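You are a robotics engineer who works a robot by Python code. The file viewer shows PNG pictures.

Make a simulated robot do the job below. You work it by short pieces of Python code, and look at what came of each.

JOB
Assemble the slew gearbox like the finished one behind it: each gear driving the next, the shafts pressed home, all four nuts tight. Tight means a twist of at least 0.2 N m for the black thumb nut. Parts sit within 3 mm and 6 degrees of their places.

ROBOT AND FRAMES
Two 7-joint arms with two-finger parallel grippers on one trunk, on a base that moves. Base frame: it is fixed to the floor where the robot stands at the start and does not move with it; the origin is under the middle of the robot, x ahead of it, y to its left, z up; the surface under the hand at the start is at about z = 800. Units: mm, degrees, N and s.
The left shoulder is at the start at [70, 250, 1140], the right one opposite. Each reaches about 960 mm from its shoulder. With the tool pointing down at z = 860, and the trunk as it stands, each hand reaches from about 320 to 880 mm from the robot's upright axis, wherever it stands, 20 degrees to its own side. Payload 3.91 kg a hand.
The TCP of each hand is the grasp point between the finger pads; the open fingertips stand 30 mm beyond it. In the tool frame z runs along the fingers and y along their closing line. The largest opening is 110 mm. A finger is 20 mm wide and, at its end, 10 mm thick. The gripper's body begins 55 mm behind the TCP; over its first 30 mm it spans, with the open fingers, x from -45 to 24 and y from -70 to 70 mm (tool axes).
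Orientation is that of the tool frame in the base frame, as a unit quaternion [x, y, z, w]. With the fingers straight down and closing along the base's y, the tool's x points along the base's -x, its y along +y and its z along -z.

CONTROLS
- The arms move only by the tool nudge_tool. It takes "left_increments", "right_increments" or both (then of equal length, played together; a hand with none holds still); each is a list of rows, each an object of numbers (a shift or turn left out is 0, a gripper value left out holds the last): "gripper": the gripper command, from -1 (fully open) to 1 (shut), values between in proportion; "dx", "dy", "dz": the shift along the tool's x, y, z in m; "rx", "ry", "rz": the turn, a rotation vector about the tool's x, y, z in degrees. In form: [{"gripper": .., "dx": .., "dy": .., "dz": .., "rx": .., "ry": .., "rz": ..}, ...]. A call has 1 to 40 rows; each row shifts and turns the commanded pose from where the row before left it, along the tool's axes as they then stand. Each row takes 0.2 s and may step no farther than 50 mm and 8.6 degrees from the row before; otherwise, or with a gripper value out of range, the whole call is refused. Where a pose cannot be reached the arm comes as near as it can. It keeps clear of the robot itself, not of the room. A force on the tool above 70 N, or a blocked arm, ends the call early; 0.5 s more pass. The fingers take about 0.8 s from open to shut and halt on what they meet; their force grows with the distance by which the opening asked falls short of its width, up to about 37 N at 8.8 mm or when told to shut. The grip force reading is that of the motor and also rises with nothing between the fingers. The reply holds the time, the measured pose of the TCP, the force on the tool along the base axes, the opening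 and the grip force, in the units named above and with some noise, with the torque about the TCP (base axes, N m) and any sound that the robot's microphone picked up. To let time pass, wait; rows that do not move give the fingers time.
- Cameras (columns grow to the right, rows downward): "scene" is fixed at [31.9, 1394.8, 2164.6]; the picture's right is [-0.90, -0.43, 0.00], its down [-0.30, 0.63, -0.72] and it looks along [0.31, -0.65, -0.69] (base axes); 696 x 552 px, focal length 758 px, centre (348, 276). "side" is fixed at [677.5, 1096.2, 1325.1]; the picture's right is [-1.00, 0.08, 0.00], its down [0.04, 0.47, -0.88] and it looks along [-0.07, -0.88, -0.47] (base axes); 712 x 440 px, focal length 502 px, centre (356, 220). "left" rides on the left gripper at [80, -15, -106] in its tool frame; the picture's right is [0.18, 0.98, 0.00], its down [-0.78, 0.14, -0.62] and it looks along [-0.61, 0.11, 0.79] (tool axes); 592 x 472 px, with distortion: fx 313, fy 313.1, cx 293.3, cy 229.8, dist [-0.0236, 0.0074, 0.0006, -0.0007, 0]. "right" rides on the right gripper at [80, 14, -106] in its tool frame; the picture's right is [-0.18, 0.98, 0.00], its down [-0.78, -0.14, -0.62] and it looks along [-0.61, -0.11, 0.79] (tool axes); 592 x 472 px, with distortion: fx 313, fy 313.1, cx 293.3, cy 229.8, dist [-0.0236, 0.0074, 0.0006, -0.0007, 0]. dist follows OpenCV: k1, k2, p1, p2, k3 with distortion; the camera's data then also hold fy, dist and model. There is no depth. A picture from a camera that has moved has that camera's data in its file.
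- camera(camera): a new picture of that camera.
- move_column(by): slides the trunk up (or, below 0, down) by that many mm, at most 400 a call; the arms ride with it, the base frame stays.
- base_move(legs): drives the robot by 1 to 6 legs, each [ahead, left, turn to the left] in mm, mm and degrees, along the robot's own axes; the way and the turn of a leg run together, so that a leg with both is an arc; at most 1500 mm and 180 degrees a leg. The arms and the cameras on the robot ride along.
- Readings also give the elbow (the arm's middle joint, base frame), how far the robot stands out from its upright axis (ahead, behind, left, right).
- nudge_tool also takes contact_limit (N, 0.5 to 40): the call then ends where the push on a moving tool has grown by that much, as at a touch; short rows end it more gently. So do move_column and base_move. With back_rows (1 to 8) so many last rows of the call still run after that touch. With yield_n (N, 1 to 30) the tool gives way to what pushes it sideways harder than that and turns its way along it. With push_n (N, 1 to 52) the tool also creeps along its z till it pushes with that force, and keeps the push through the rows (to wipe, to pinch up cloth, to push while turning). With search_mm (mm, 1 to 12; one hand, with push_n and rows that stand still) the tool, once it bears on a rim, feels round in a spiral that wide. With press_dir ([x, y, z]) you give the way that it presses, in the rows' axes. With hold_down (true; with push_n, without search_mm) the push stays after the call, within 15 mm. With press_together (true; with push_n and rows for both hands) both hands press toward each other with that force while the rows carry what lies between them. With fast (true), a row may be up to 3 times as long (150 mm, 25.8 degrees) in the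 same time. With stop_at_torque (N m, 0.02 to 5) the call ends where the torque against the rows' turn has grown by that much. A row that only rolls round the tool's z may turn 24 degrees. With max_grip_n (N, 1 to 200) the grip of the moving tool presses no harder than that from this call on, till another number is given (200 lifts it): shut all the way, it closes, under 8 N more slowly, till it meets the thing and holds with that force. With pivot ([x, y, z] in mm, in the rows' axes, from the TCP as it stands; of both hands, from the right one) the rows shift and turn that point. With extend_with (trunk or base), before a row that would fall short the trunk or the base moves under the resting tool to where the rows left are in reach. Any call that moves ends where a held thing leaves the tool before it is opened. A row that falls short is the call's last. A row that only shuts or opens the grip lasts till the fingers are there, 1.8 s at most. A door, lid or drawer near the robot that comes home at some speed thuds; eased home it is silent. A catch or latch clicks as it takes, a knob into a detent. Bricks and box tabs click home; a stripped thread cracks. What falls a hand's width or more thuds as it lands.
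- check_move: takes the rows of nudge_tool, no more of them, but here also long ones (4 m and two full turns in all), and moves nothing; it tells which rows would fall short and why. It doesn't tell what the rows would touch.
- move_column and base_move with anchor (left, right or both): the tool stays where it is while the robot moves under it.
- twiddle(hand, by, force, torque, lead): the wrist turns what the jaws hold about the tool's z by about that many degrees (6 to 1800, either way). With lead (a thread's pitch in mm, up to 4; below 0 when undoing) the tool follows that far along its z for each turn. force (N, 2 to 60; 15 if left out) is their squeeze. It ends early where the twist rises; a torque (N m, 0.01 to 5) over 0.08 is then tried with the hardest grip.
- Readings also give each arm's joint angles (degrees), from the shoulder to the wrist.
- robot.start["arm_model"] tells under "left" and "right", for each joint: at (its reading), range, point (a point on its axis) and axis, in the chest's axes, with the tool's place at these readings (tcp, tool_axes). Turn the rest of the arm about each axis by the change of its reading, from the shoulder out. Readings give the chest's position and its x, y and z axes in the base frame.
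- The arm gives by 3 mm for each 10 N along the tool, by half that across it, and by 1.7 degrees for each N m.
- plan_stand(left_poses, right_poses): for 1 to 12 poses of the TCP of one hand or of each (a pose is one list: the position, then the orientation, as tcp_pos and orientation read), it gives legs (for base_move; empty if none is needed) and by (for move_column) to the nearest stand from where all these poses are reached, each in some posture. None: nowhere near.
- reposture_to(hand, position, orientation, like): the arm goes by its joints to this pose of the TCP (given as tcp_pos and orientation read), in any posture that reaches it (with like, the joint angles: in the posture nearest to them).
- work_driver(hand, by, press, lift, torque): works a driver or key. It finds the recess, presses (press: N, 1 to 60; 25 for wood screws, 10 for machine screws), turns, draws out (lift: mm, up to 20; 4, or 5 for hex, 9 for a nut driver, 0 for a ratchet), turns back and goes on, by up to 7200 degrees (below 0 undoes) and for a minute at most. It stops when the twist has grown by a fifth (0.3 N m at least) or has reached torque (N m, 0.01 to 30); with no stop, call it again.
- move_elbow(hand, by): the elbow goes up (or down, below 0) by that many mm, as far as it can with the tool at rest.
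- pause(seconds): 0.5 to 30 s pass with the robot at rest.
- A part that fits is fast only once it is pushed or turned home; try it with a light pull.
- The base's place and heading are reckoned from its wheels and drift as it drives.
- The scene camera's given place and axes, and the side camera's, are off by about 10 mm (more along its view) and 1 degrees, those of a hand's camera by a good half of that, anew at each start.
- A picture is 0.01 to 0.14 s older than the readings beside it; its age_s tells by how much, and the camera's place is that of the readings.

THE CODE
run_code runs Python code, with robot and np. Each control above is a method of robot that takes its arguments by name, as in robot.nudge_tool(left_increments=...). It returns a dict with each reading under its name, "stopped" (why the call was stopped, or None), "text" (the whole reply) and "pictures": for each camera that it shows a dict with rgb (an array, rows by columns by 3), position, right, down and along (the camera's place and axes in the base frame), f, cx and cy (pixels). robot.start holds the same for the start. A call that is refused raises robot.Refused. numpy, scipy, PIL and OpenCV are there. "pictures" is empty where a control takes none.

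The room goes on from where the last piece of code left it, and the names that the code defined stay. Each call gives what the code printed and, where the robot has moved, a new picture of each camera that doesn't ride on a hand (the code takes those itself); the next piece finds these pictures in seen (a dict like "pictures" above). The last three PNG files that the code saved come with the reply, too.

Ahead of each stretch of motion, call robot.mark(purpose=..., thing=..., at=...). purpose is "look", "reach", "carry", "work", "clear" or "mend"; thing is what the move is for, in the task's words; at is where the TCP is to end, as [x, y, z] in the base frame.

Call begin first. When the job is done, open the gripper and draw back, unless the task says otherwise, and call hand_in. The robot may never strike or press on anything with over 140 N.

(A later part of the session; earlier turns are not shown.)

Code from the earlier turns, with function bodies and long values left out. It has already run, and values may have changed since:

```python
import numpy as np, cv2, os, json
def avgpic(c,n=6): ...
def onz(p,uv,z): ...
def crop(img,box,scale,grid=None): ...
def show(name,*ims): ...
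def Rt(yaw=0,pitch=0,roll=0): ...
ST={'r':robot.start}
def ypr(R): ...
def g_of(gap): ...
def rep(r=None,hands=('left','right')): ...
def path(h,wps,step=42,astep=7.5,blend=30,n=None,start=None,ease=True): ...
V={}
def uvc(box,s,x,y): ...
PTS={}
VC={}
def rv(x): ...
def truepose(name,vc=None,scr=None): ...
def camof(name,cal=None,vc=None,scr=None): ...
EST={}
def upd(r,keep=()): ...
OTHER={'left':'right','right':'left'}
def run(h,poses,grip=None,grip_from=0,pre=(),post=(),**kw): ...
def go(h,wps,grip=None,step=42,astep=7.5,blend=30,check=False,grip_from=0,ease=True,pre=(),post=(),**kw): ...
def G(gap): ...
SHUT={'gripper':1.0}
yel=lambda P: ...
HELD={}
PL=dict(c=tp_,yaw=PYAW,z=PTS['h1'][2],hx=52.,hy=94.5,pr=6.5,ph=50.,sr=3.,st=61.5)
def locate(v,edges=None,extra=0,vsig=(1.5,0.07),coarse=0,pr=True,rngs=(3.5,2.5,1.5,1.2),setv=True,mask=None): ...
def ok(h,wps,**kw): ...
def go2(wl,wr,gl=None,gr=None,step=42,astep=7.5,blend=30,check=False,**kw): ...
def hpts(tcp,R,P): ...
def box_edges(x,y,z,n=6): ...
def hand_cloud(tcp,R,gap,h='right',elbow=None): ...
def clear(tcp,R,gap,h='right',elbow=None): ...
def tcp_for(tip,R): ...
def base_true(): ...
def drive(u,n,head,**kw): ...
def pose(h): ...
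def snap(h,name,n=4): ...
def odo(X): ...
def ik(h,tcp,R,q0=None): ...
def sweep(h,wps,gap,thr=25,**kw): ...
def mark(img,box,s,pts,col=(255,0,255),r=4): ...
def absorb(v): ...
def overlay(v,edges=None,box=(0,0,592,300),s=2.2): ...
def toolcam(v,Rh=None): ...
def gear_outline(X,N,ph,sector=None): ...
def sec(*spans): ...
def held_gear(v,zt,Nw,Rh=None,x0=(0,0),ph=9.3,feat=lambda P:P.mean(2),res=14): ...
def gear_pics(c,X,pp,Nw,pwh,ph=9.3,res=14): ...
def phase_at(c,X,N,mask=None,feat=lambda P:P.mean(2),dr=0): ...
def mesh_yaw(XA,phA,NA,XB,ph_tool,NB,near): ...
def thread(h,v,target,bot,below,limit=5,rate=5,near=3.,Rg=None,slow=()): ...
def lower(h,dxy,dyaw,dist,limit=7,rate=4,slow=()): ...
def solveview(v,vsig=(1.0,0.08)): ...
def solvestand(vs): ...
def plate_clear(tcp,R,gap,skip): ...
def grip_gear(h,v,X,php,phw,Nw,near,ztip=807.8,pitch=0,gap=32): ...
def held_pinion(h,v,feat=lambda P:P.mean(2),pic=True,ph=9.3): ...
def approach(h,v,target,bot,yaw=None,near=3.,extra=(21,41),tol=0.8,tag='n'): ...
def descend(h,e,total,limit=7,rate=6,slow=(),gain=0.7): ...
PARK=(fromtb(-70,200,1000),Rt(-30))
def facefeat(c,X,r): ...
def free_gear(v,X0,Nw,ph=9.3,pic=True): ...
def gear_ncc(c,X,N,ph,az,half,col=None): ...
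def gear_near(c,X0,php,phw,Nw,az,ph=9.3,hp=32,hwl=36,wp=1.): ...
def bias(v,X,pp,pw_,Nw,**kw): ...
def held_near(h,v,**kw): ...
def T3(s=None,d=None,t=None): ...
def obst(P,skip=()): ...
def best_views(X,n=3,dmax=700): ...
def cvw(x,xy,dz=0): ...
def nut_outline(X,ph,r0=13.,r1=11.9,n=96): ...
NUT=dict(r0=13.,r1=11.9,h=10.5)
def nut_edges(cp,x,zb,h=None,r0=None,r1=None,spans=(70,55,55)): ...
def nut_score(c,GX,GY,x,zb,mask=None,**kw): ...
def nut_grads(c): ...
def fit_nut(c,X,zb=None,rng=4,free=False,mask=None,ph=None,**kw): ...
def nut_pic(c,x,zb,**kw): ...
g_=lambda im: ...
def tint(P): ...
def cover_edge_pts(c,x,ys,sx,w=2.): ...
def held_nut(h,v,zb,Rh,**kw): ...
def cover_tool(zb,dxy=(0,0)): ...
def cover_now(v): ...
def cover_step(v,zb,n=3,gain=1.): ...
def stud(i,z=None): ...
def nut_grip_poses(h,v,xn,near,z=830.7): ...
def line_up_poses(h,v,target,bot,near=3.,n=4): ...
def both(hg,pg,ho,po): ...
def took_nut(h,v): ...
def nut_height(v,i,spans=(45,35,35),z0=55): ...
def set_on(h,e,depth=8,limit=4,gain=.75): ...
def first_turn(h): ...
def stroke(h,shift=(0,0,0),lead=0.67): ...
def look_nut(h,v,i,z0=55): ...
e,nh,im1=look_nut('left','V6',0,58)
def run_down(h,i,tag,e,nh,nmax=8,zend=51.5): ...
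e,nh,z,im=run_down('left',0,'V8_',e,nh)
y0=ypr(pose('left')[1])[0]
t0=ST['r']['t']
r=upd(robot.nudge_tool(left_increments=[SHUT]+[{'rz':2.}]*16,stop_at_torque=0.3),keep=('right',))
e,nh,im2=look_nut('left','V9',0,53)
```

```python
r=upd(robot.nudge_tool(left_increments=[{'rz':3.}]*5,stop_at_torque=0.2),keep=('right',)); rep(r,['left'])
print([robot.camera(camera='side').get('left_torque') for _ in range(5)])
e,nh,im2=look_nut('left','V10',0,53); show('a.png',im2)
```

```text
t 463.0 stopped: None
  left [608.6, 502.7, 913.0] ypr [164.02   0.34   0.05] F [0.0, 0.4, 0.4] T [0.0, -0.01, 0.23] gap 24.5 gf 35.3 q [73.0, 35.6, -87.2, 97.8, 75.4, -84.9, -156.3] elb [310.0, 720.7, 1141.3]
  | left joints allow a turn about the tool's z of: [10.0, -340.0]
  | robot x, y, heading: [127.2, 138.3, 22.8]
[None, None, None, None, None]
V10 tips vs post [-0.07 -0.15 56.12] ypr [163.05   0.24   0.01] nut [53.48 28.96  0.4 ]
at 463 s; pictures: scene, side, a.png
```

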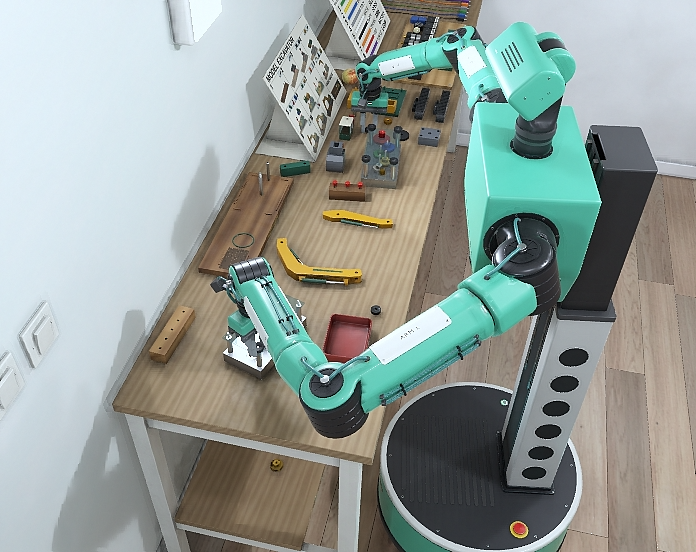

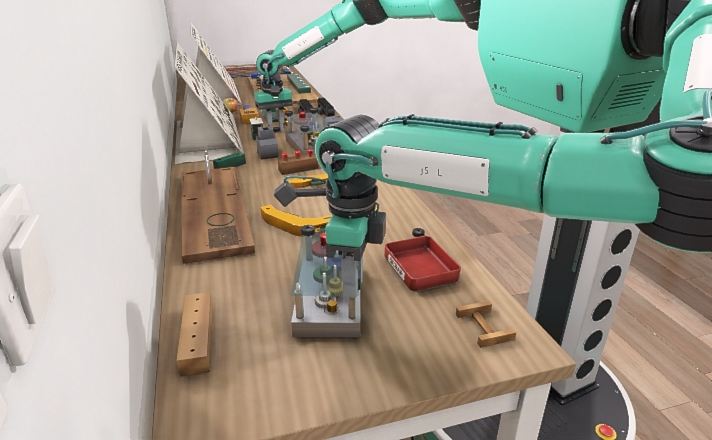

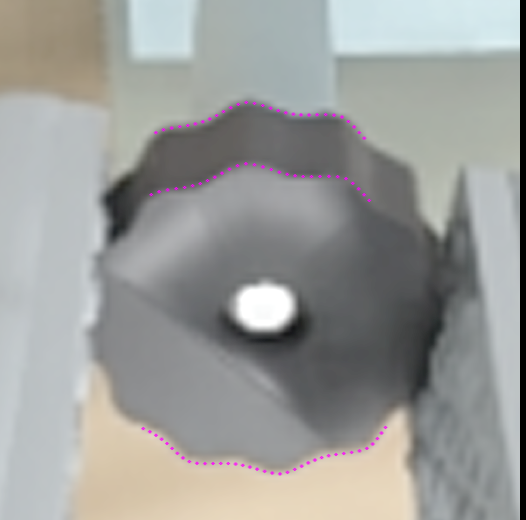

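```python
def tighten(h,back=180,fwd=180,rate=10.,tq=0.33,shift=(0,0,0)):
    if back:
        R=pose(h)[1]; d=R.T@np.array(shift,float)/1000; n=int((back-12)//24); rest=back-8-24*n
        r=upd(robot.nudge_tool(**{h+'_increments':[G(32),dict(rz=-8.,dx=float(d[0]),dy=float(d[1]),dz=float(d[2]))]+[{'rz':-24.}]*n+([{'rz':-rest}] if rest<=24 else [{'rz':-rest/2}]*2)+[SHUT]}),keep=(OTHER[h],))
        print('regripped',r['stopped'],'T',r[h+'_torque'],'F',r[h+'_force'],r[h+'_finger_gap'])
    y0=ypr(pose(h)[1])[0]; t0=ST['r']['t']
    r=upd(robot.nudge_tool(**{h+'_increments':[{'rz':rate/2}]+[{'rz':rate}]*int(fwd/rate-1)+[{'rz':rate/2}]},stop_at_torque=tq),keep=(OTHER[h],)); rep(r,[h])
    print('turned',(y0-ypr(pose(h)[1])[0])%360,'in',r['t']-t0); return r
r=tighten('left',180,150,rate=8.)
e,nh,im2=look_nut('left','V11',0,53); show('a.png',im2); print(VC['V11'])
```

```text
regripped None T [-0.03, 0.03, -0.05] F [-0.7, 2.0, 0.3] 24.5
t 468.6 stopped: stopped in row 5 (left hand): the torque grew by the amount asked; the commanded pose is now the measured one
  left [609.1, 502.0, 912.5] ypr [-46.16  -0.32  -0.13] F [-0.6, 0.7, 0.5] T [0.1, -0.1, -0.12] gap 24.5 gf 36.7 q [63.9, 34.4, -74.8, 97.7, 68.7, -92.6, -9.1] elb [300.4, 713.3, 1097.0]
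  | left joints allow a turn about the tool's z of: [160.0, -190.0]
  | robot x, y, heading: [127.2, 138.3, 22.8]
  | stopped in row 5 (left hand): the torque grew by the amount asked; the commanded pose is now the measured one
turned 29.718664514534115 in 2.5
V11 tips vs post [-1.08  1.02 56.02] ypr [-47.28  -0.26  -0.02] nut [53.21  0.08  0.46]
[ 0.9   1.68  0.89  0.1  -0.04 -0.23]
at 469 s; pictures: scene, side, a.png
```

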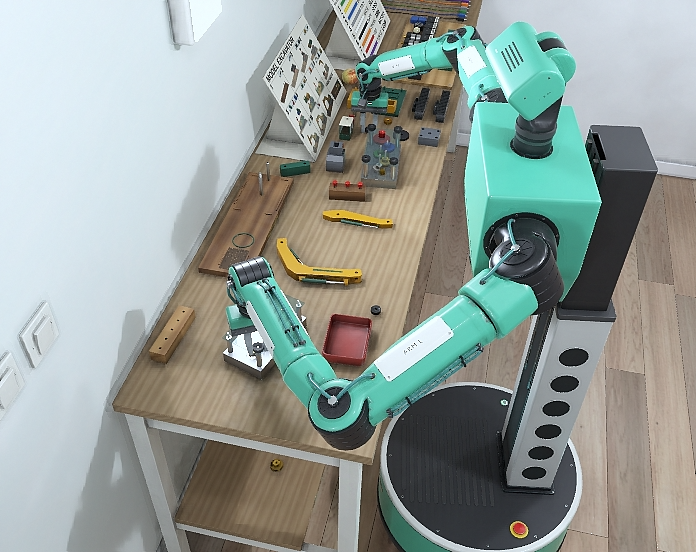

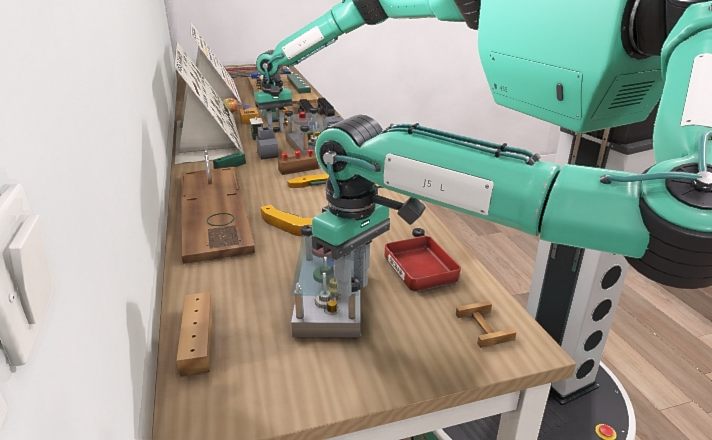

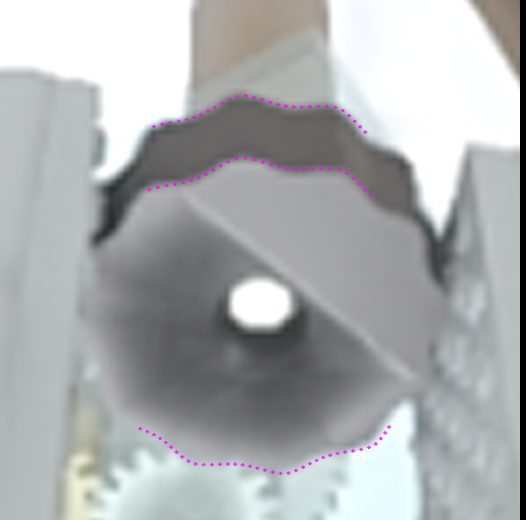

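```python
r=tighten('left',0,30,rate=5.,tq=0.56)
e,nh,im2=look_nut('left','V12',0,53); show('a.png',im2); print(VC['V12'])
```

```text
t 471.1 stopped: None
  left [609.3, 502.1, 912.5] ypr [-75.05  -0.25  -0.05] F [0.8, 0.1, 1.5] T [-0.01, 0.08, 0.36] gap 24.4 gf 36.9 q [65.6, 34.8, -77.3, 97.7, 69.9, -90.9, -37.3] elb [299.1, 712.6, 1102.9]
  | left joints allow a turn about the tool's z of: [130.0, -220.0]
  | robot x, y, heading: [127.2, 138.3, 22.8]
turned 28.649811282927182 in 2.5
V12 tips vs post [-0.22  1.33 55.59] ypr [-76.02  -0.2    0.02] nut [53.11  1.55  0.41]
[ 0.62  1.44  0.32  0.03 -0.06 -0.06]
at 471 s; pictures: scene, side, a.png
```

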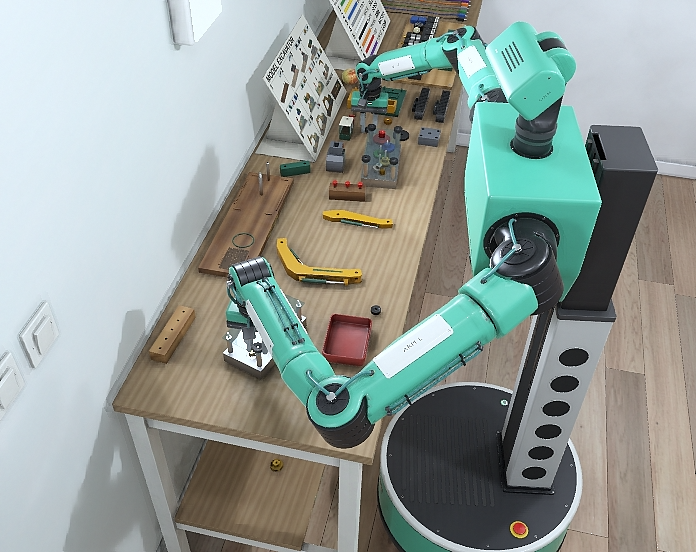

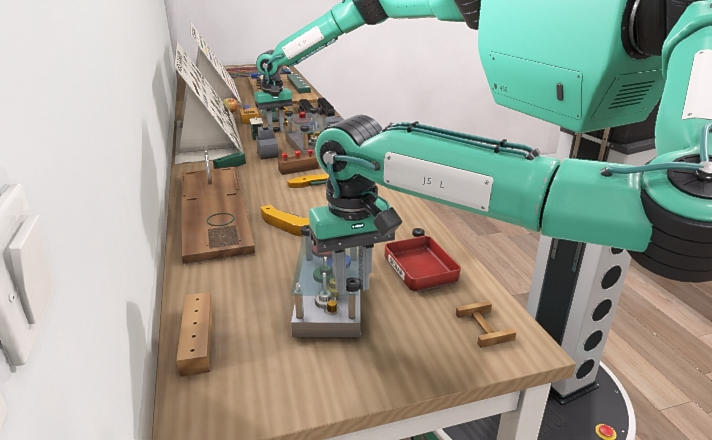

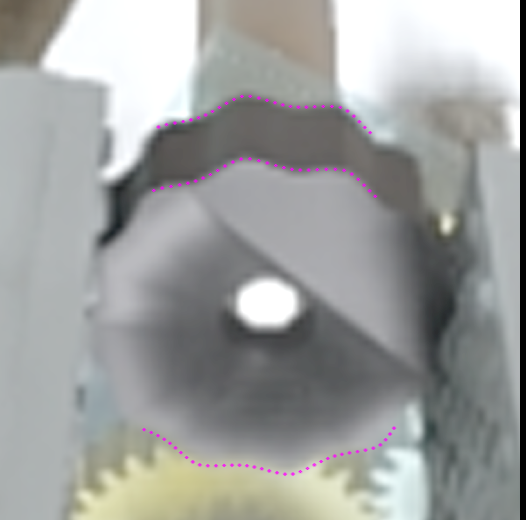

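```python
pl,Rl=pose('left'); R2_=Rt(0); h2=np.r_[PTS['nut2'][:2],878]
wl=[(pl+[0,0,60],Rl),(pl+[-40,-60,70],rv([0,0,15])@Rl),(h2+[15,25,55],R2_),(h2,R2_)]
if ok('left',wl,blend=40):
    ps_=path('left',wl,blend=40); k=next(i for i,(q,Q) in enumerate(ps_) if q[2]>pl[2]+30)+1
    robot.mark(purpose='clear',thing='black thumb nut',at=odo(ps_[k-1][0]))
    r=run('left',ps_[:k],pre=[G(36)])
    robot.mark(purpose='reach',thing='black thumb nut',at=odo(np.r_[PTS['nut2'][:2],831]))
    if not r['stopped']: r=run('left',ps_[k:],grip=g_of(40))
    rep(r,['left']); snap('left','Z1',6)
    xn2,q_=fit_nut(camof('Z1'),PTS['nut2'],zb=NUT['zb'],rng=6); print(xn2,q_); show('a.png',nut_pic(camof('Z1'),xn2,NUT['zb']),crop(V['Z1']['rgb'],(0,0,592,300),1.7))
    b=avgpic('side',8); show('b.png',crop(b['rgb'],(280,215,380,340),8))
```

```text
t 475.5 stopped: None
  left [450.7, 209.5, 880.0] ypr [ 0.34 -0.11  0.11] F [-0.1, -0.3, -0.8] T [0.0, 0.02, 0.0] gap 40.2 gf 0.0 q [59.5, 10.0, -93.3, 118.1, 59.3, -96.4, 84.6] elb [392.5, 576.7, 1041.1]
  | left joints allow a turn about the tool's z of: [270.0, -100.0]
  | robot x, y, heading: [127.2, 138.3, 22.8]
Z1 reading - reckoned [-5.3  -1.53  1.72]
[472.63 198.9    1.9 ] 0.406
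at 476 s; pictures: scene, side, a.png, b.png
```

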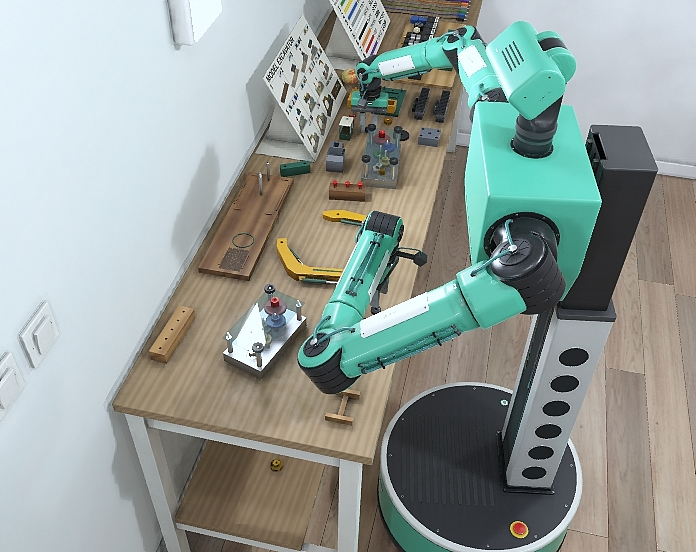

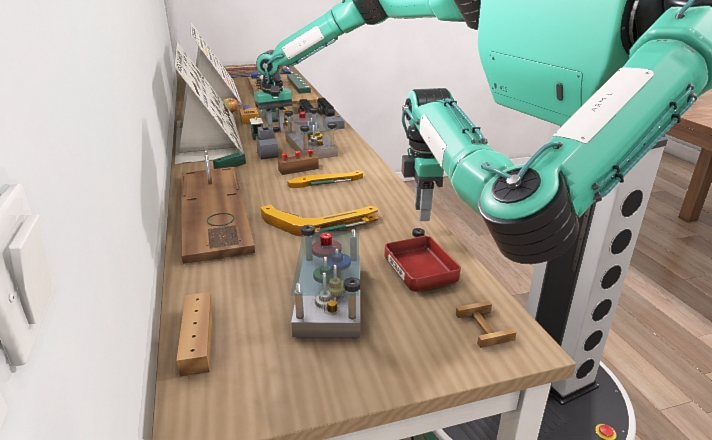

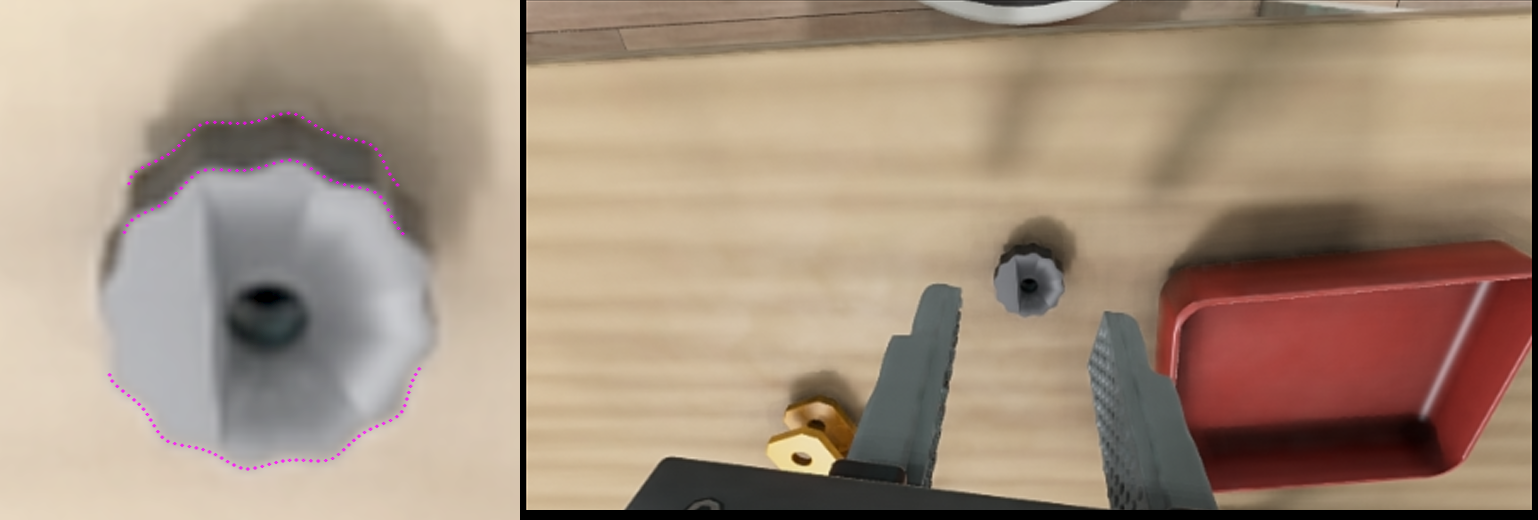

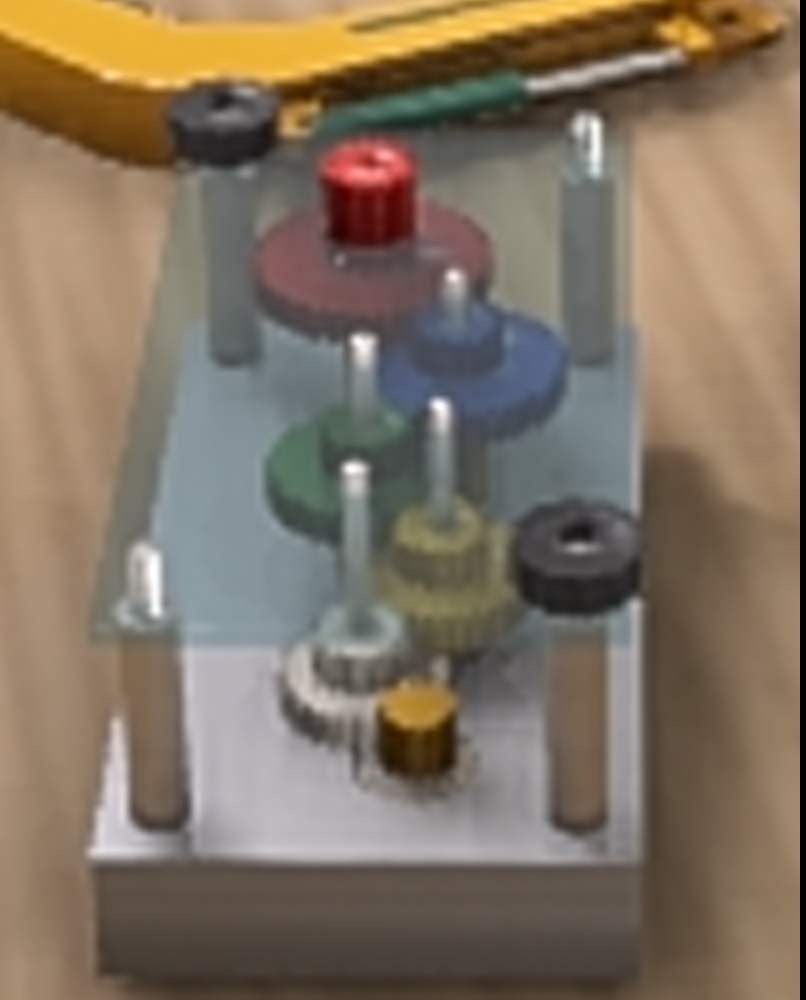

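```python
c=camof('Z1'); R_=rv([0,0,-16.9]); dmin=99
for q,z in (((1178,305),822),((1168,330),822),((1165,370),822),((1200,292),822),((1162,290),800),((1158,340),800)):
    X=onz(c,uvc((0,0,592,300),1.7,q[0]-526,q[1]),z); d=(R_@(X-np.r_[xn2[:2],0]))[:2]; print(q,z,d); dmin=min(dmin,d[1])
if dmin>39:
    pg=nut_grip_poses('left','Z1',xn2,15); r=run('left',pg,grip=g_of(35),post=[G(29),SHUT]); rep(r,['left'])
    im=took_nut('left','Z1g'); show('a.png',im)
```

```text
(1178, 305) 822 [ 7.19 51.02]
(1168, 330) 822 [17.   47.97]
(1165, 370) 822 [34.77 47.53]
(1200, 292) 822 [ 3.04 58.22]
(1162, 290) 800 [12.93 50.12]
(1158, 340) 800 [35.83 49.2 ]
t 478.1 stopped: None
  left [457.0, 212.1, 830.4] ypr [17.72 -0.24 -0.08] F [0.7, 0.0, 2.5] T [-0.02, -0.02, -0.02] gap 24.5 gf 37.3 q [53.4, 11.0, -93.5, 113.1, 53.0, -94.3, 96.5] elb [367.5, 572.3, 1002.3]
  | left_mean force: [-0.2, -0.63, 1.53]
  | right_mean force: [0.26, -0.13, -0.08]
  | left joints allow a turn about the tool's z of: [290.0, -100.0]
  | robot x, y, heading: [127.2, 138.3, 22.8]
Z1g reading - reckoned [ 0.61  1.5  -0.32]
left zb -29.38282841916771 [-0.42 -0.   15.54] 0.205
at 478 s; pictures: scene, side, a.png
```

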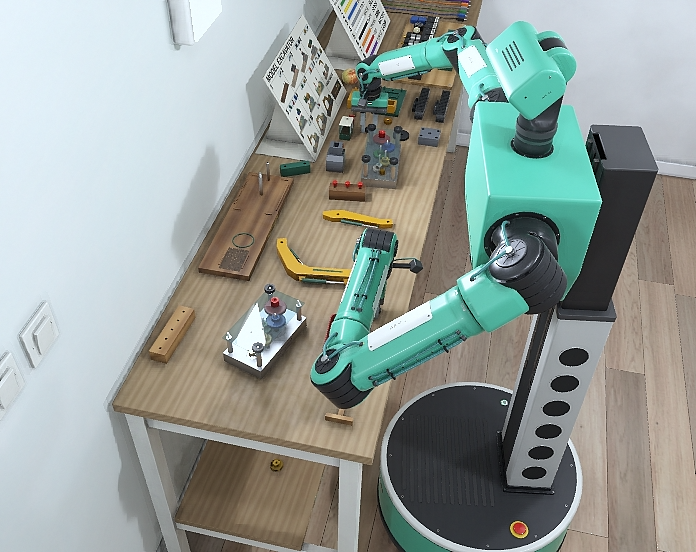

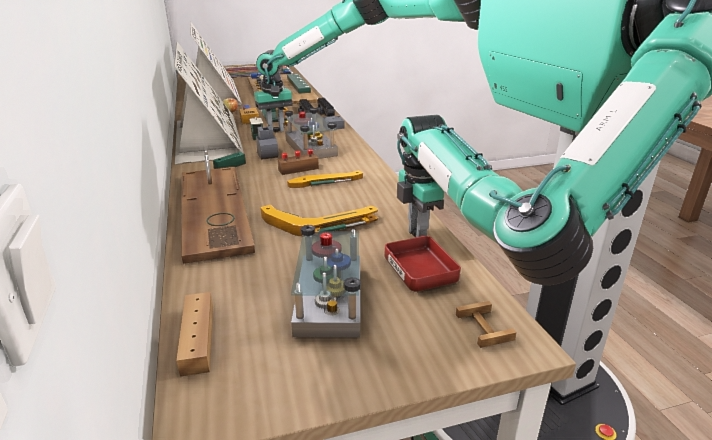

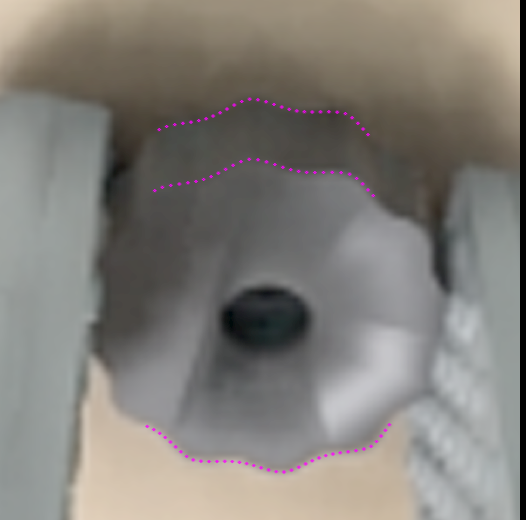

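```python
HL=HELD['left']; pl,Rl=pose('left'); Rg=rv([0,0,92])@HL['Rh']; hov=stud(2)+[0,0,11]-Rg@HL['bot']
wl=[(pl+[0,0,70],Rl),(pl+[45,50,145],rv([0,0,12])@Rl),(hov+[-25,-28,35],rv([0,0,-6])@Rg),(hov,Rg)]
if ok('left',wl,blend=45):
    robot.mark(purpose='carry',thing='black thumb nut',at=odo(stud(2,56)-Rg@HL['bot']))
    r=go('left',wl,blend=45); rep(r,['left'])
    pv=snap('left','Z2',8); locate('Z2',extra=(15,34),vsig=(3,0.15),coarse=5)
    x,q_,im=held_nut('left','Z2',HL['zb'],HL['Rh']); print(x,q_); HL['bot']=HL['Rh'].T@np.r_[x[0]-0.5,x[1]-0.1,HL['zb']-3.2]
    tcp,R=truepose('Z2'); print(tcp+R@HL['bot']-stud(2))
    show('a.png',overlay('Z2'),im)
```

```text
t 481.8 stopped: None
  left [689.4, 498.1, 933.4] ypr [92.59 -0.09 -0.57] F [-0.2, -0.1, -0.4] T [-0.01, 0.02, 0.01] gap 24.5 gf 36.7 q [68.9, 25.4, -74.9, 82.3, 70.1, -92.1, 123.8] elb [357.2, 673.0, 1114.7]
  | left joints allow a turn about the tool's z of: [290.0, -50.0]
  | robot x, y, heading: [127.2, 138.3, 22.8]
Z2 reading - reckoned [-0.81 -0.1   0.3 ]
Z2 corr [ 0.87  0.15  0.54 -0.02  0.02 -0.2 ] n 207 med 0.11 tcp [710.82 481.97 933.45] [91.59 -0.11 -0.57]
[-0.45 -0.06 15.34] 0.481
[ 0.49 -0.37 11.83]
at 482 s; pictures: scene, side, a.png
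```

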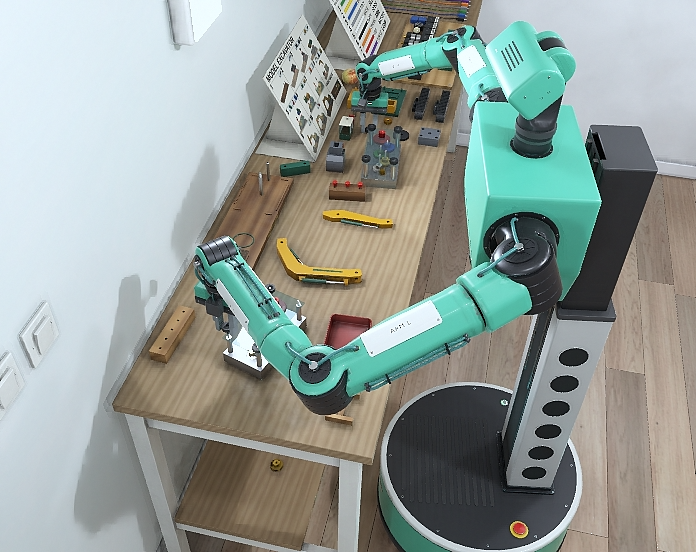

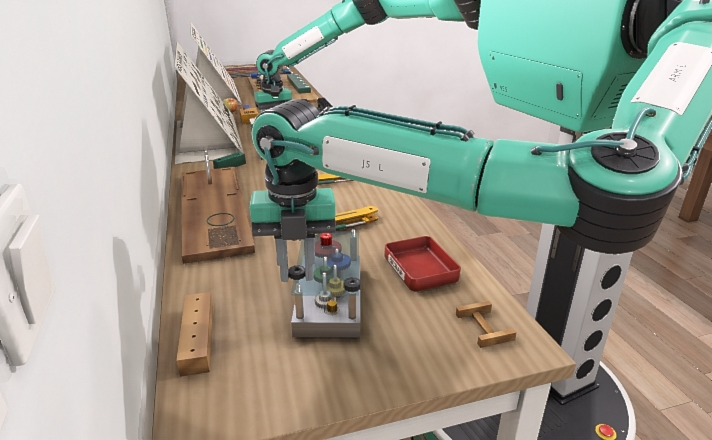

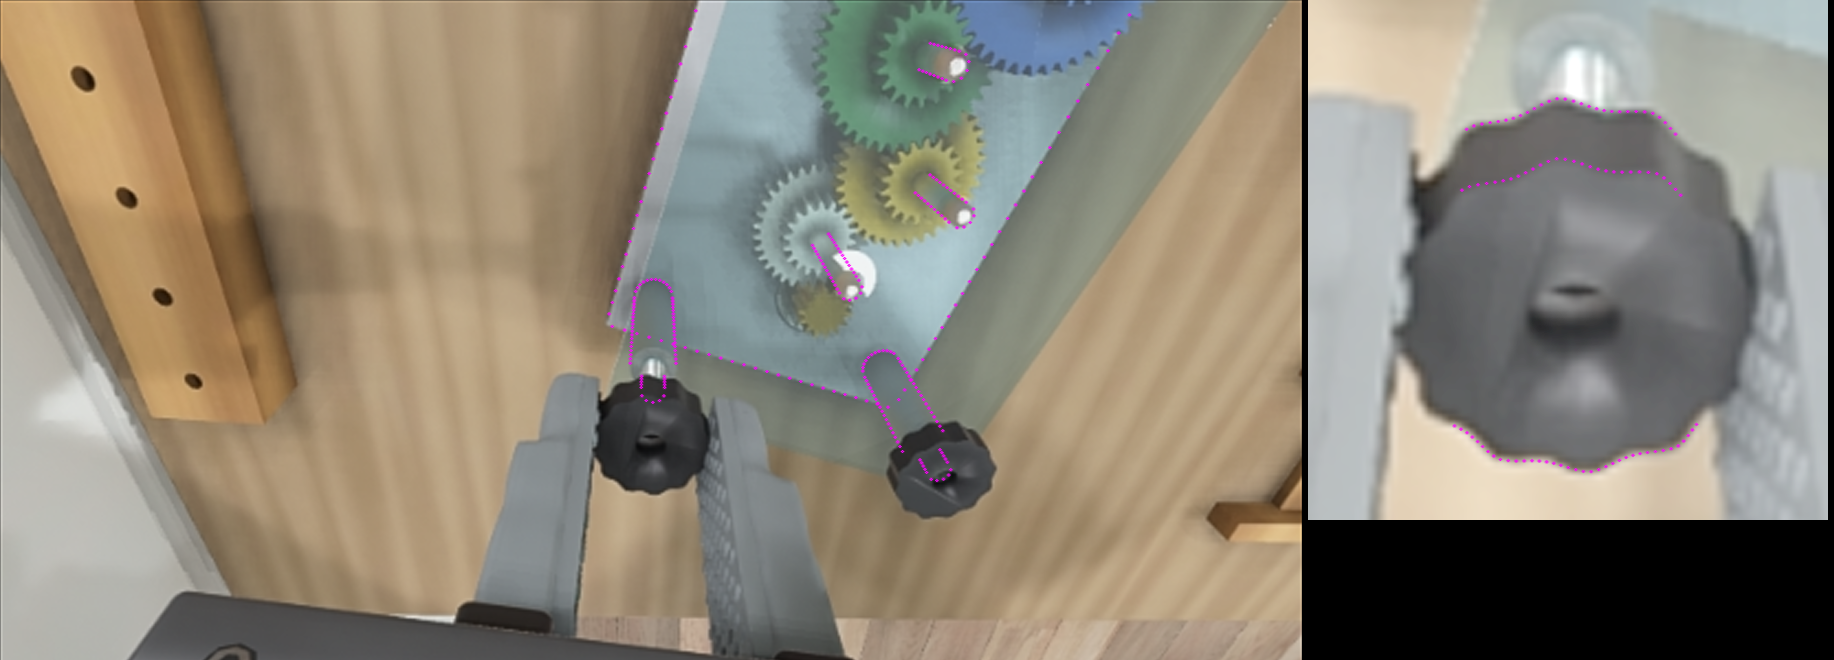

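```python
r=run('left',line_up_poses('left','Z2',stud(2),HL['bot'],near=2.5))
pv=snap('left','Z3',8); locate('Z3',extra=(15,34),vsig=(2,0.15)); tcp,R=truepose('Z3'); e=tcp+R@HL['bot']-stud(2); print('now',e)
if np.linalg.norm(e[:2])<1.5:
    r=set_on('left',e,limit=5)
    pv=snap('left','Z4',8); locate('Z4',extra=(15,34),vsig=(2,0.15)); tcp,R=truepose('Z4'); e=tcp+R@HL['bot']-stud(2); print('now',e,nut_height('Z4',2,z0=58))
    show('a.png',overlay('Z4',box=(170,60,420,260),s=4))
```

```text
offset [ 0.49 -0.37 11.83]
Z3 reading - reckoned [-1.31  1.02 -0.76]
Z3 corr [ 1.52 -1.15  0.38 -0.08 -0.01 -0.17] n 203 med 0.1 tcp [710.53 482.19 923.74] [91.55 -0.17 -0.62]
now [ 0.22 -0.19  2.13]
t 485.2 stopped: stopped in row 9 (left hand): the force on the tool changed by as much as was asked; the commanded pose now lies on the row's line, as far along as the tool got
  left [688.3, 498.6, 916.0] ypr [92.59 -0.17 -0.48] F [-0.8, -0.8, -0.1] T [-0.03, 0.02, 0.0] gap 24.5 gf 37.2 q [67.6, 25.1, -75.2, 81.4, 69.1, -90.9, 123.2] elb [359.3, 671.9, 1108.1]
  | left joints allow a turn about the tool's z of: [290.0, -50.0]
  | robot x, y, heading: [127.2, 138.3, 22.8]
  | stopped in row 9 (left hand): the force on the tool changed by as much as was asked; the commanded pose now lies on the row's line, as far along as the tool got
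Z4 corr [ 1.36 -0.52  0.63 -0.05 -0.03 -0.18] n 197 med 0.11 tcp [710.31 482.17 916.67] [91.58 -0.19 -0.55]
now [-0.04 -0.22 -4.95] [57.11 17.18  0.42]
at 485 s; pictures: scene, side, a.png
```

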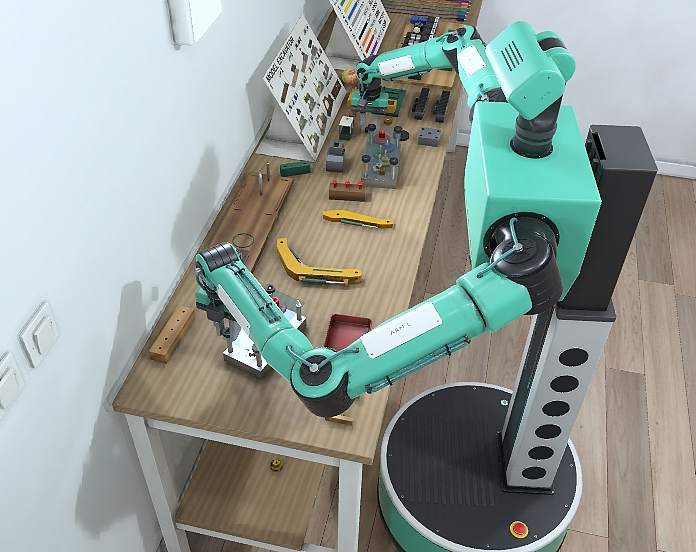

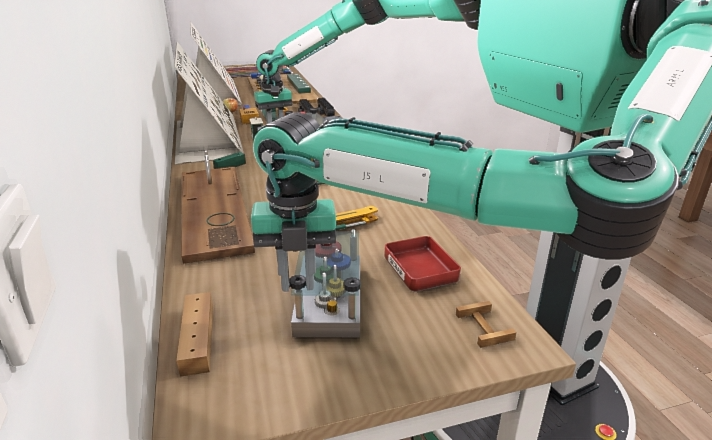

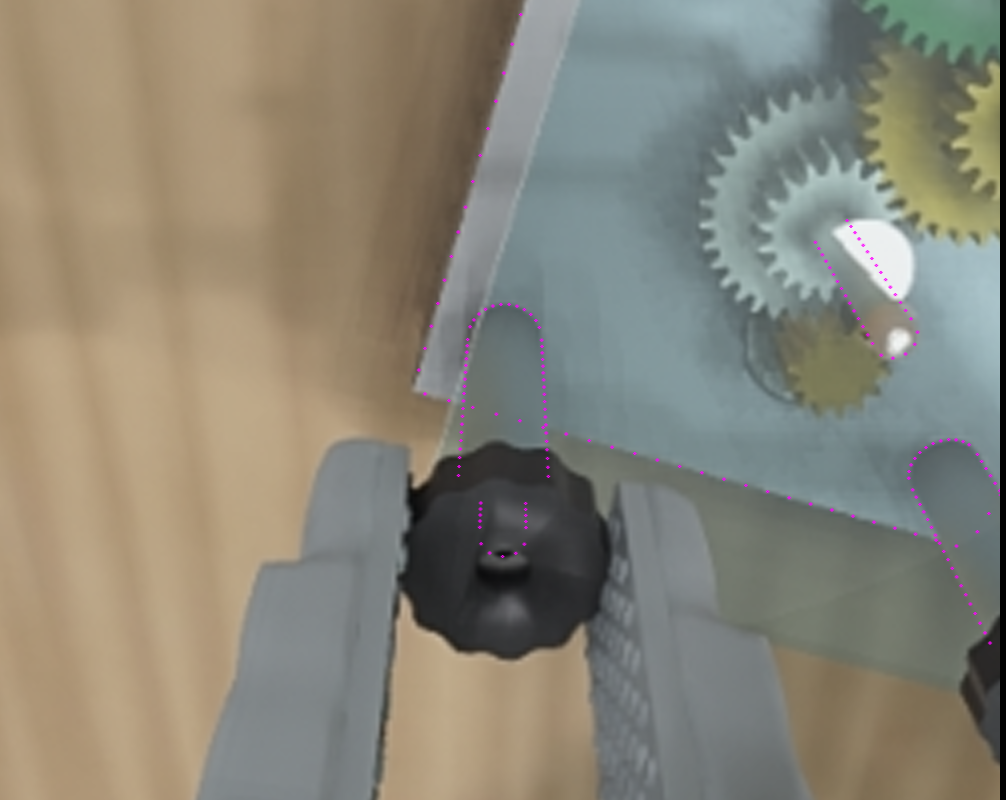

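```python
robot.mark(purpose='work',thing='black thumb nut',at=odo(pose('left')[0]-[0,0,4]))
r=first_turn('left'); e,nh,im1=look_nut('left','Z5',2,57)
if not r['stopped']:
    e,nh,z,im=run_down('left',2,'Z6_',e,nh,zend=53.15); show('a.png',im1,im)
```

```text
t 488.3 stopped: None
  left [687.3, 496.5, 915.4] ypr [-147.23    0.24    0.41] F [-2.4, -3.9, 4.5] T [-0.06, 0.17, 0.03] gap 24.5 gf 37.0 q [75.1, 25.9, -87.2, 81.0, 77.6, -83.9, -114.6] elb [363.4, 681.5, 1146.9]
  | left joints allow a turn about the tool's z of: [50.0, -310.0]
  | robot x, y, heading: [127.1, 138.3, 22.8]
Z5 tips vs post [-0.5 -0.3 58.5] ypr [-148.27    0.27    0.35] nut [56.54 17.54  0.42]
stroke 6.0 s None F [-1.9, -3.8, 1.5] T [-0.12, 0.16, 0.06] gap 24.7 16.0 z 912.7 elb [362.4, 683.2, 1149.7] []
Z6_0 tips vs post [-0.3  -0.26 55.76] ypr [-148.58    0.34    0.43] nut [55.65 16.85  0.4 ]
stroke 6.5 s None F [-0.6, -3.4, 0.4] T [-0.12, 0.06, 0.01] gap 24.7 15.1 z 913.1 elb [363.1, 680.0, 1145.3] []
Z6_1 tips vs post [ 0.09  0.08 56.18] ypr [-148.58    0.08    0.39] nut [54.89 16.91  0.41]
stroke 5.8 s None F [-0.9, -3.0, 0.8] T [-0.1, 0.09, 0.01] gap 24.7 14.8 z 914.0 elb [364.1, 680.8, 1145.6] []
Z6_2 tips vs post [-0.08 -0.16 57.23] ypr [-148.33    0.29    0.26] nut [54.67 17.03  0.4 ]
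stroke 6.1 s None F [2.0, 0.4, -0.1] T [0.03, -0.03, 0.0] gap 24.7 15.1 z 915.0 elb [364.4, 682.0, 1149.5] []
Z6_3 tips vs post [ 0.38  0.17 56.66] ypr [-148.33   -0.03    0.32] nut [53.87 16.77  0.39]
estimated height 53.8378688
at 513 s; pictures: scene, side, a.png
```

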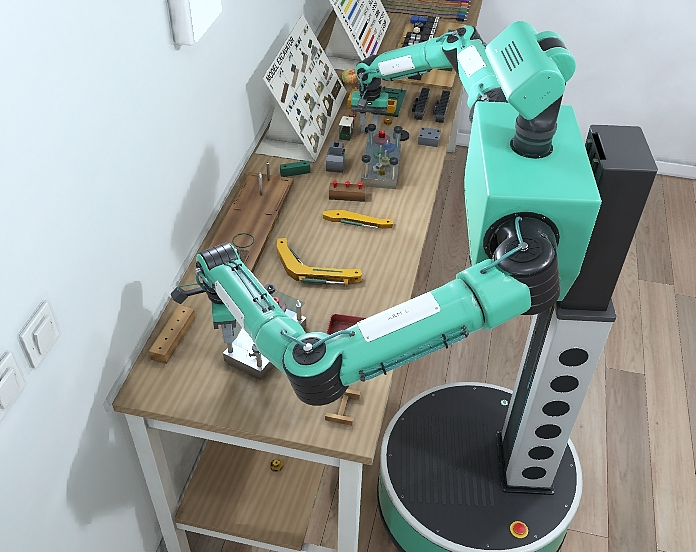

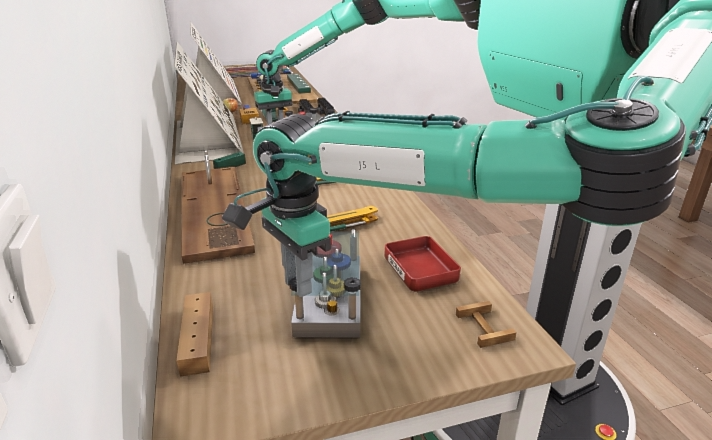

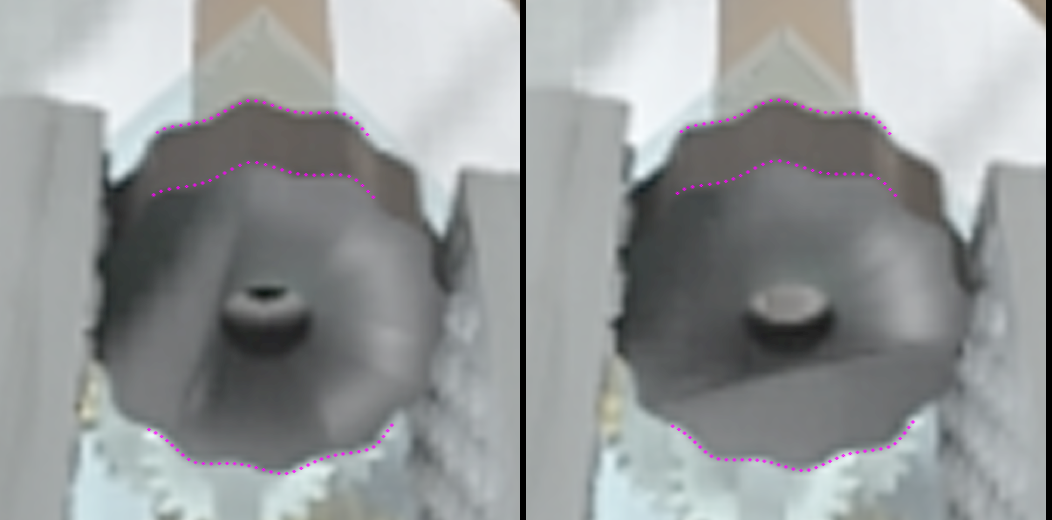

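```python
r=tighten('left',270,312,rate=12.,tq=0.38,shift=(0,0,-0.3))
e,nh,im2=look_nut('left','Z7',2,53); show('a.png',im2); print(VC['Z7'])
```

```text
regripped None T [-0.06, 0.01, 0.03] F [-1.7, 0.2, 0.6] 24.1
t 522.7 stopped: None
  left [688.1, 497.3, 914.1] ypr [171.4   -0.25   0.21] F [0.6, 1.0, -0.2] T [-0.27, 0.02, 0.17] gap 24.1 gf 37.2 q [77.0, 26.1, -90.2, 81.3, 79.3, -82.0, -155.5] elb [366.4, 685.0, 1156.4]
  | left joints allow a turn about the tool's z of: [10.0, -350.0]
  | robot x, y, heading: [127.2, 138.3, 22.8]
turned 311.6294777992639 in 6.5
Z7 tips vs post [ 0.55 -0.21 55.42] ypr [170.41  -0.24   0.25] nut [53.13  6.42  0.49]
[ 2.24 -0.27 -0.82 -0.03 -0.02 -0.11]
at 523 s; pictures: scene, side, a.png
```

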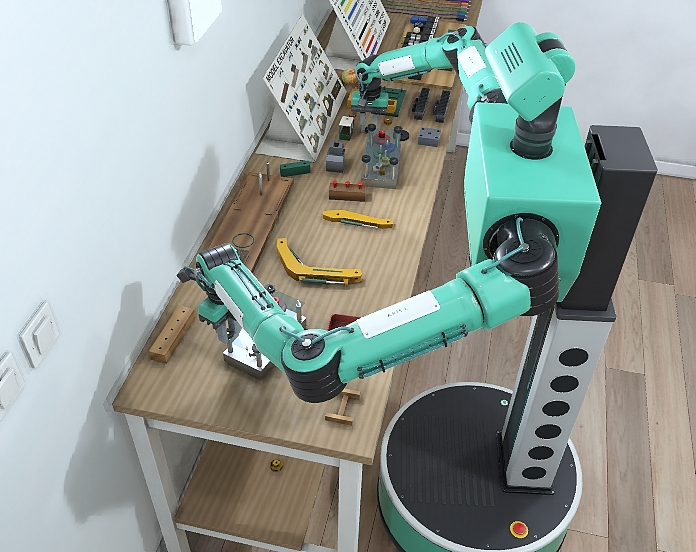

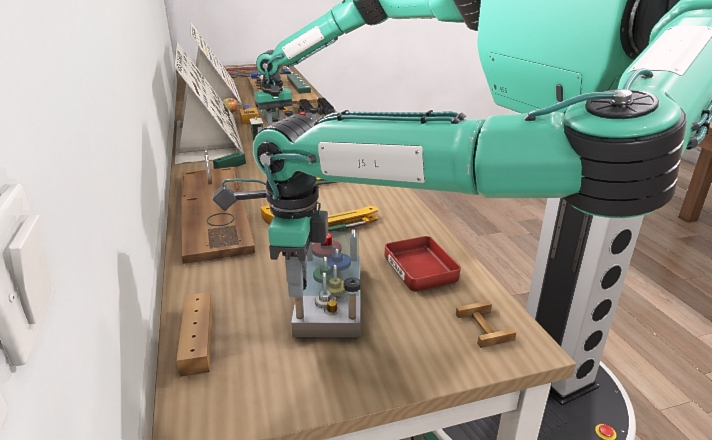

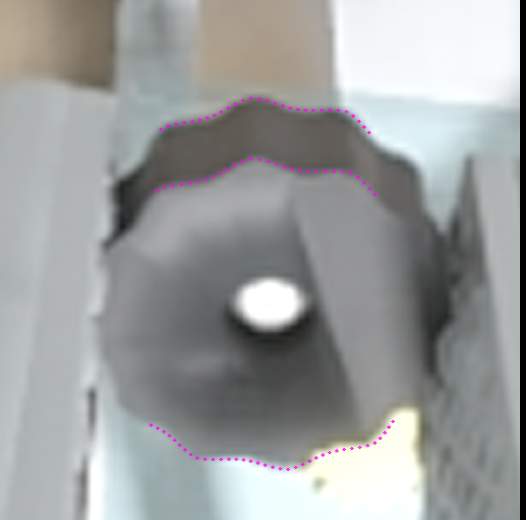

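```python
r=tighten('left',210,110,rate=10.,tq=0.48,shift=(-0.2,0.1,0.5))
e,nh,im2=look_nut('left','Z8',2,53); show('a.png',im2); print(VC['Z8'])
```

```text
regripped None T [0.17, 0.05, 0.09] F [0.6, 0.2, -0.4] 24.1
t 531.3 stopped: stopped in row 10 (left hand): the torque grew by the amount asked; the commanded pose is now the measured one
  left [688.5, 497.2, 914.3] ypr [-64.01   0.16  -0.04] F [1.6, -0.1, 0.1] T [0.01, 0.11, -0.15] gap 24.2 gf 36.4 q [72.0, 25.6, -82.5, 81.1, 74.0, -86.7, -32.0] elb [361.2, 674.2, 1130.5]
  | left joints allow a turn about the tool's z of: [140.0, -210.0]
  | robot x, y, heading: [127.2, 138.3, 22.8]
  | stopped in row 10 (left hand): the torque grew by the amount asked; the commanded pose is now the measured one
turned 84.74363642011619 in 5.2999999999999545
Z8 tips vs post [-0.35  0.9  55.92] ypr [-65.18   0.25   0.03] nut [52.93 12.46  0.46]
[ 0.89  0.74 -0.22  0.01 -0.09 -0.27]
at 531 s; pictures: scene, side, a.png
```

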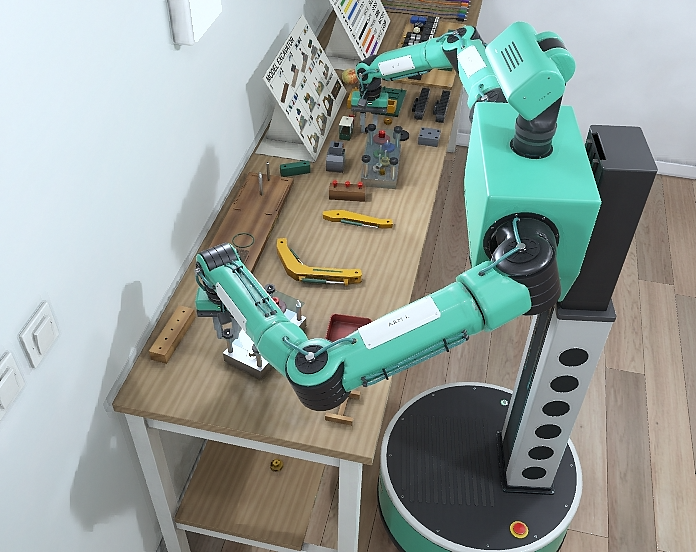

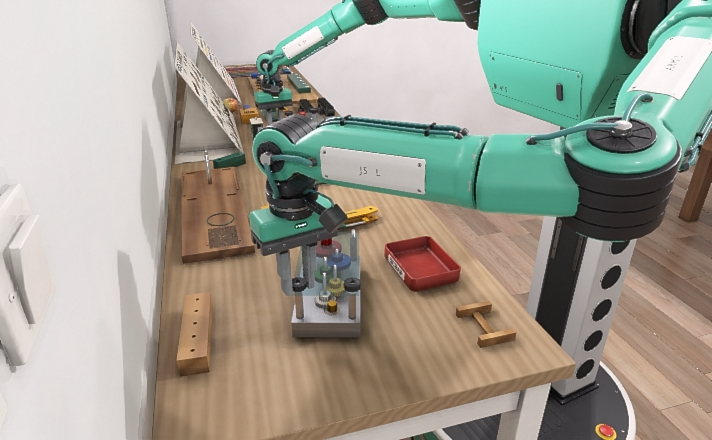

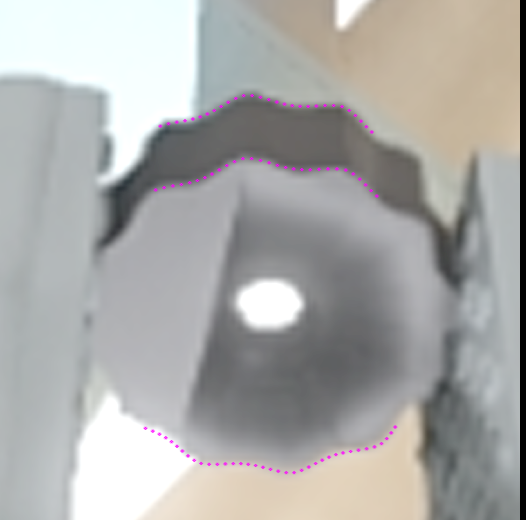

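```python
EST['right']=truepose('X1g'); H=HELD['right']; pl,Rl=pose('left'); pr,Rr=pose('right')
Rg=rv([0,0,42])@H['Rh']; hov=stud(1)+[0,0,11]-Rg@H['bot']
wl=[(pl+[-25,25,85],Rl),PARK]
wr=[(pr+[0,0,95],Rr),(pr+[-25,70,155],rv([0,0,8])@Rr),(hov+[12,-80,45],rv([0,0,-8])@Rg),(hov,Rg)]
sweep('right',wr,25,blend=50)
robot.mark(purpose='clear',thing='black thumb nut',at=odo(pl+[0,0,45]))
r=run('left',[(pl+[0,0,12],Rl),(pl+[0,0,45],Rl)],pre=[G(40)])
if not r['stopped'] and go2(wl,wr,None,None,blend=50,check=True):
    robot.mark(purpose='carry',thing='black thumb nut',at=odo(stud(1,56)-Rg@H['bot']))
    r=go2(wl,wr,None,None,blend=50); rep(r)
    pv=snap('right','X2',8); locate('X2',extra=(15,34),vsig=(3,0.15),coarse=5)
    x,q_,im=held_nut('right','X2',H['zb'],H['Rh']); print(x,q_); H['bot']=H['Rh'].T@np.r_[x[0]-0.45,x[1],H['zb']-3.2]
    tcp,R=truepose('X2'); print(tcp+R@H['bot']-stud(1))
    show('a.png',overlay('X2'),im)
```

```text
clear {'p1': (100.0, 'fing'), 'wall': (268.6, 'body'), 'pin1': (223.1, 'fing'), 'pin2': (221.5, 'fing'), 'block': (164.9, 'fing'), 'p1board': (104.3, 'fing')} q [  70.   18.  -84.  101. -109.   94. -119.] err 0.0
t 539.1 stopped: None
  left [466.0, 698.1, 1000.1] ypr [-28.49   0.2   -0.31] F [1.0, 0.7, -0.3] T [-0.02, 0.01, 0.01] gap 40.4 gf 0.1 q [70.1, 67.6, -73.6, 110.1, 82.4, -90.5, -9.8] elb [107.1, 793.6, 1192.4]
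  right [594.8, 338.9, 931.9] ypr [42.71 -0.25 -0.64] F [0.5, -0.2, 0.1] T [0.02, 0.01, -0.02] gap 24.4 gf 36.8 q [69.4, 18.7, -83.9, 102.3, -109.4, 94.0, -117.9] elb [666.0, -24.8, 1107.4]
  | left joints allow a turn about the tool's z of: [160.0, -180.0]
  | right joints allow a turn about the tool's z of: [300.0, -50.0]
  | robot x, y, heading: [127.2, 138.3, 22.8]
X2 reading - reckoned [-2.2  -0.13 -1.96]
X2 corr [ 0.15  0.78 -0.79  0.04 -0.03 -0.24] n 135 med 0.11 tcp [612.43 325.36 930.76] [41.57 -0.27 -0.58]
[ 1.84 -0.77 14.54] 0.385
[-2.35  0.29  8.25]
at 539 s; pictures: scene, side, a.png
```

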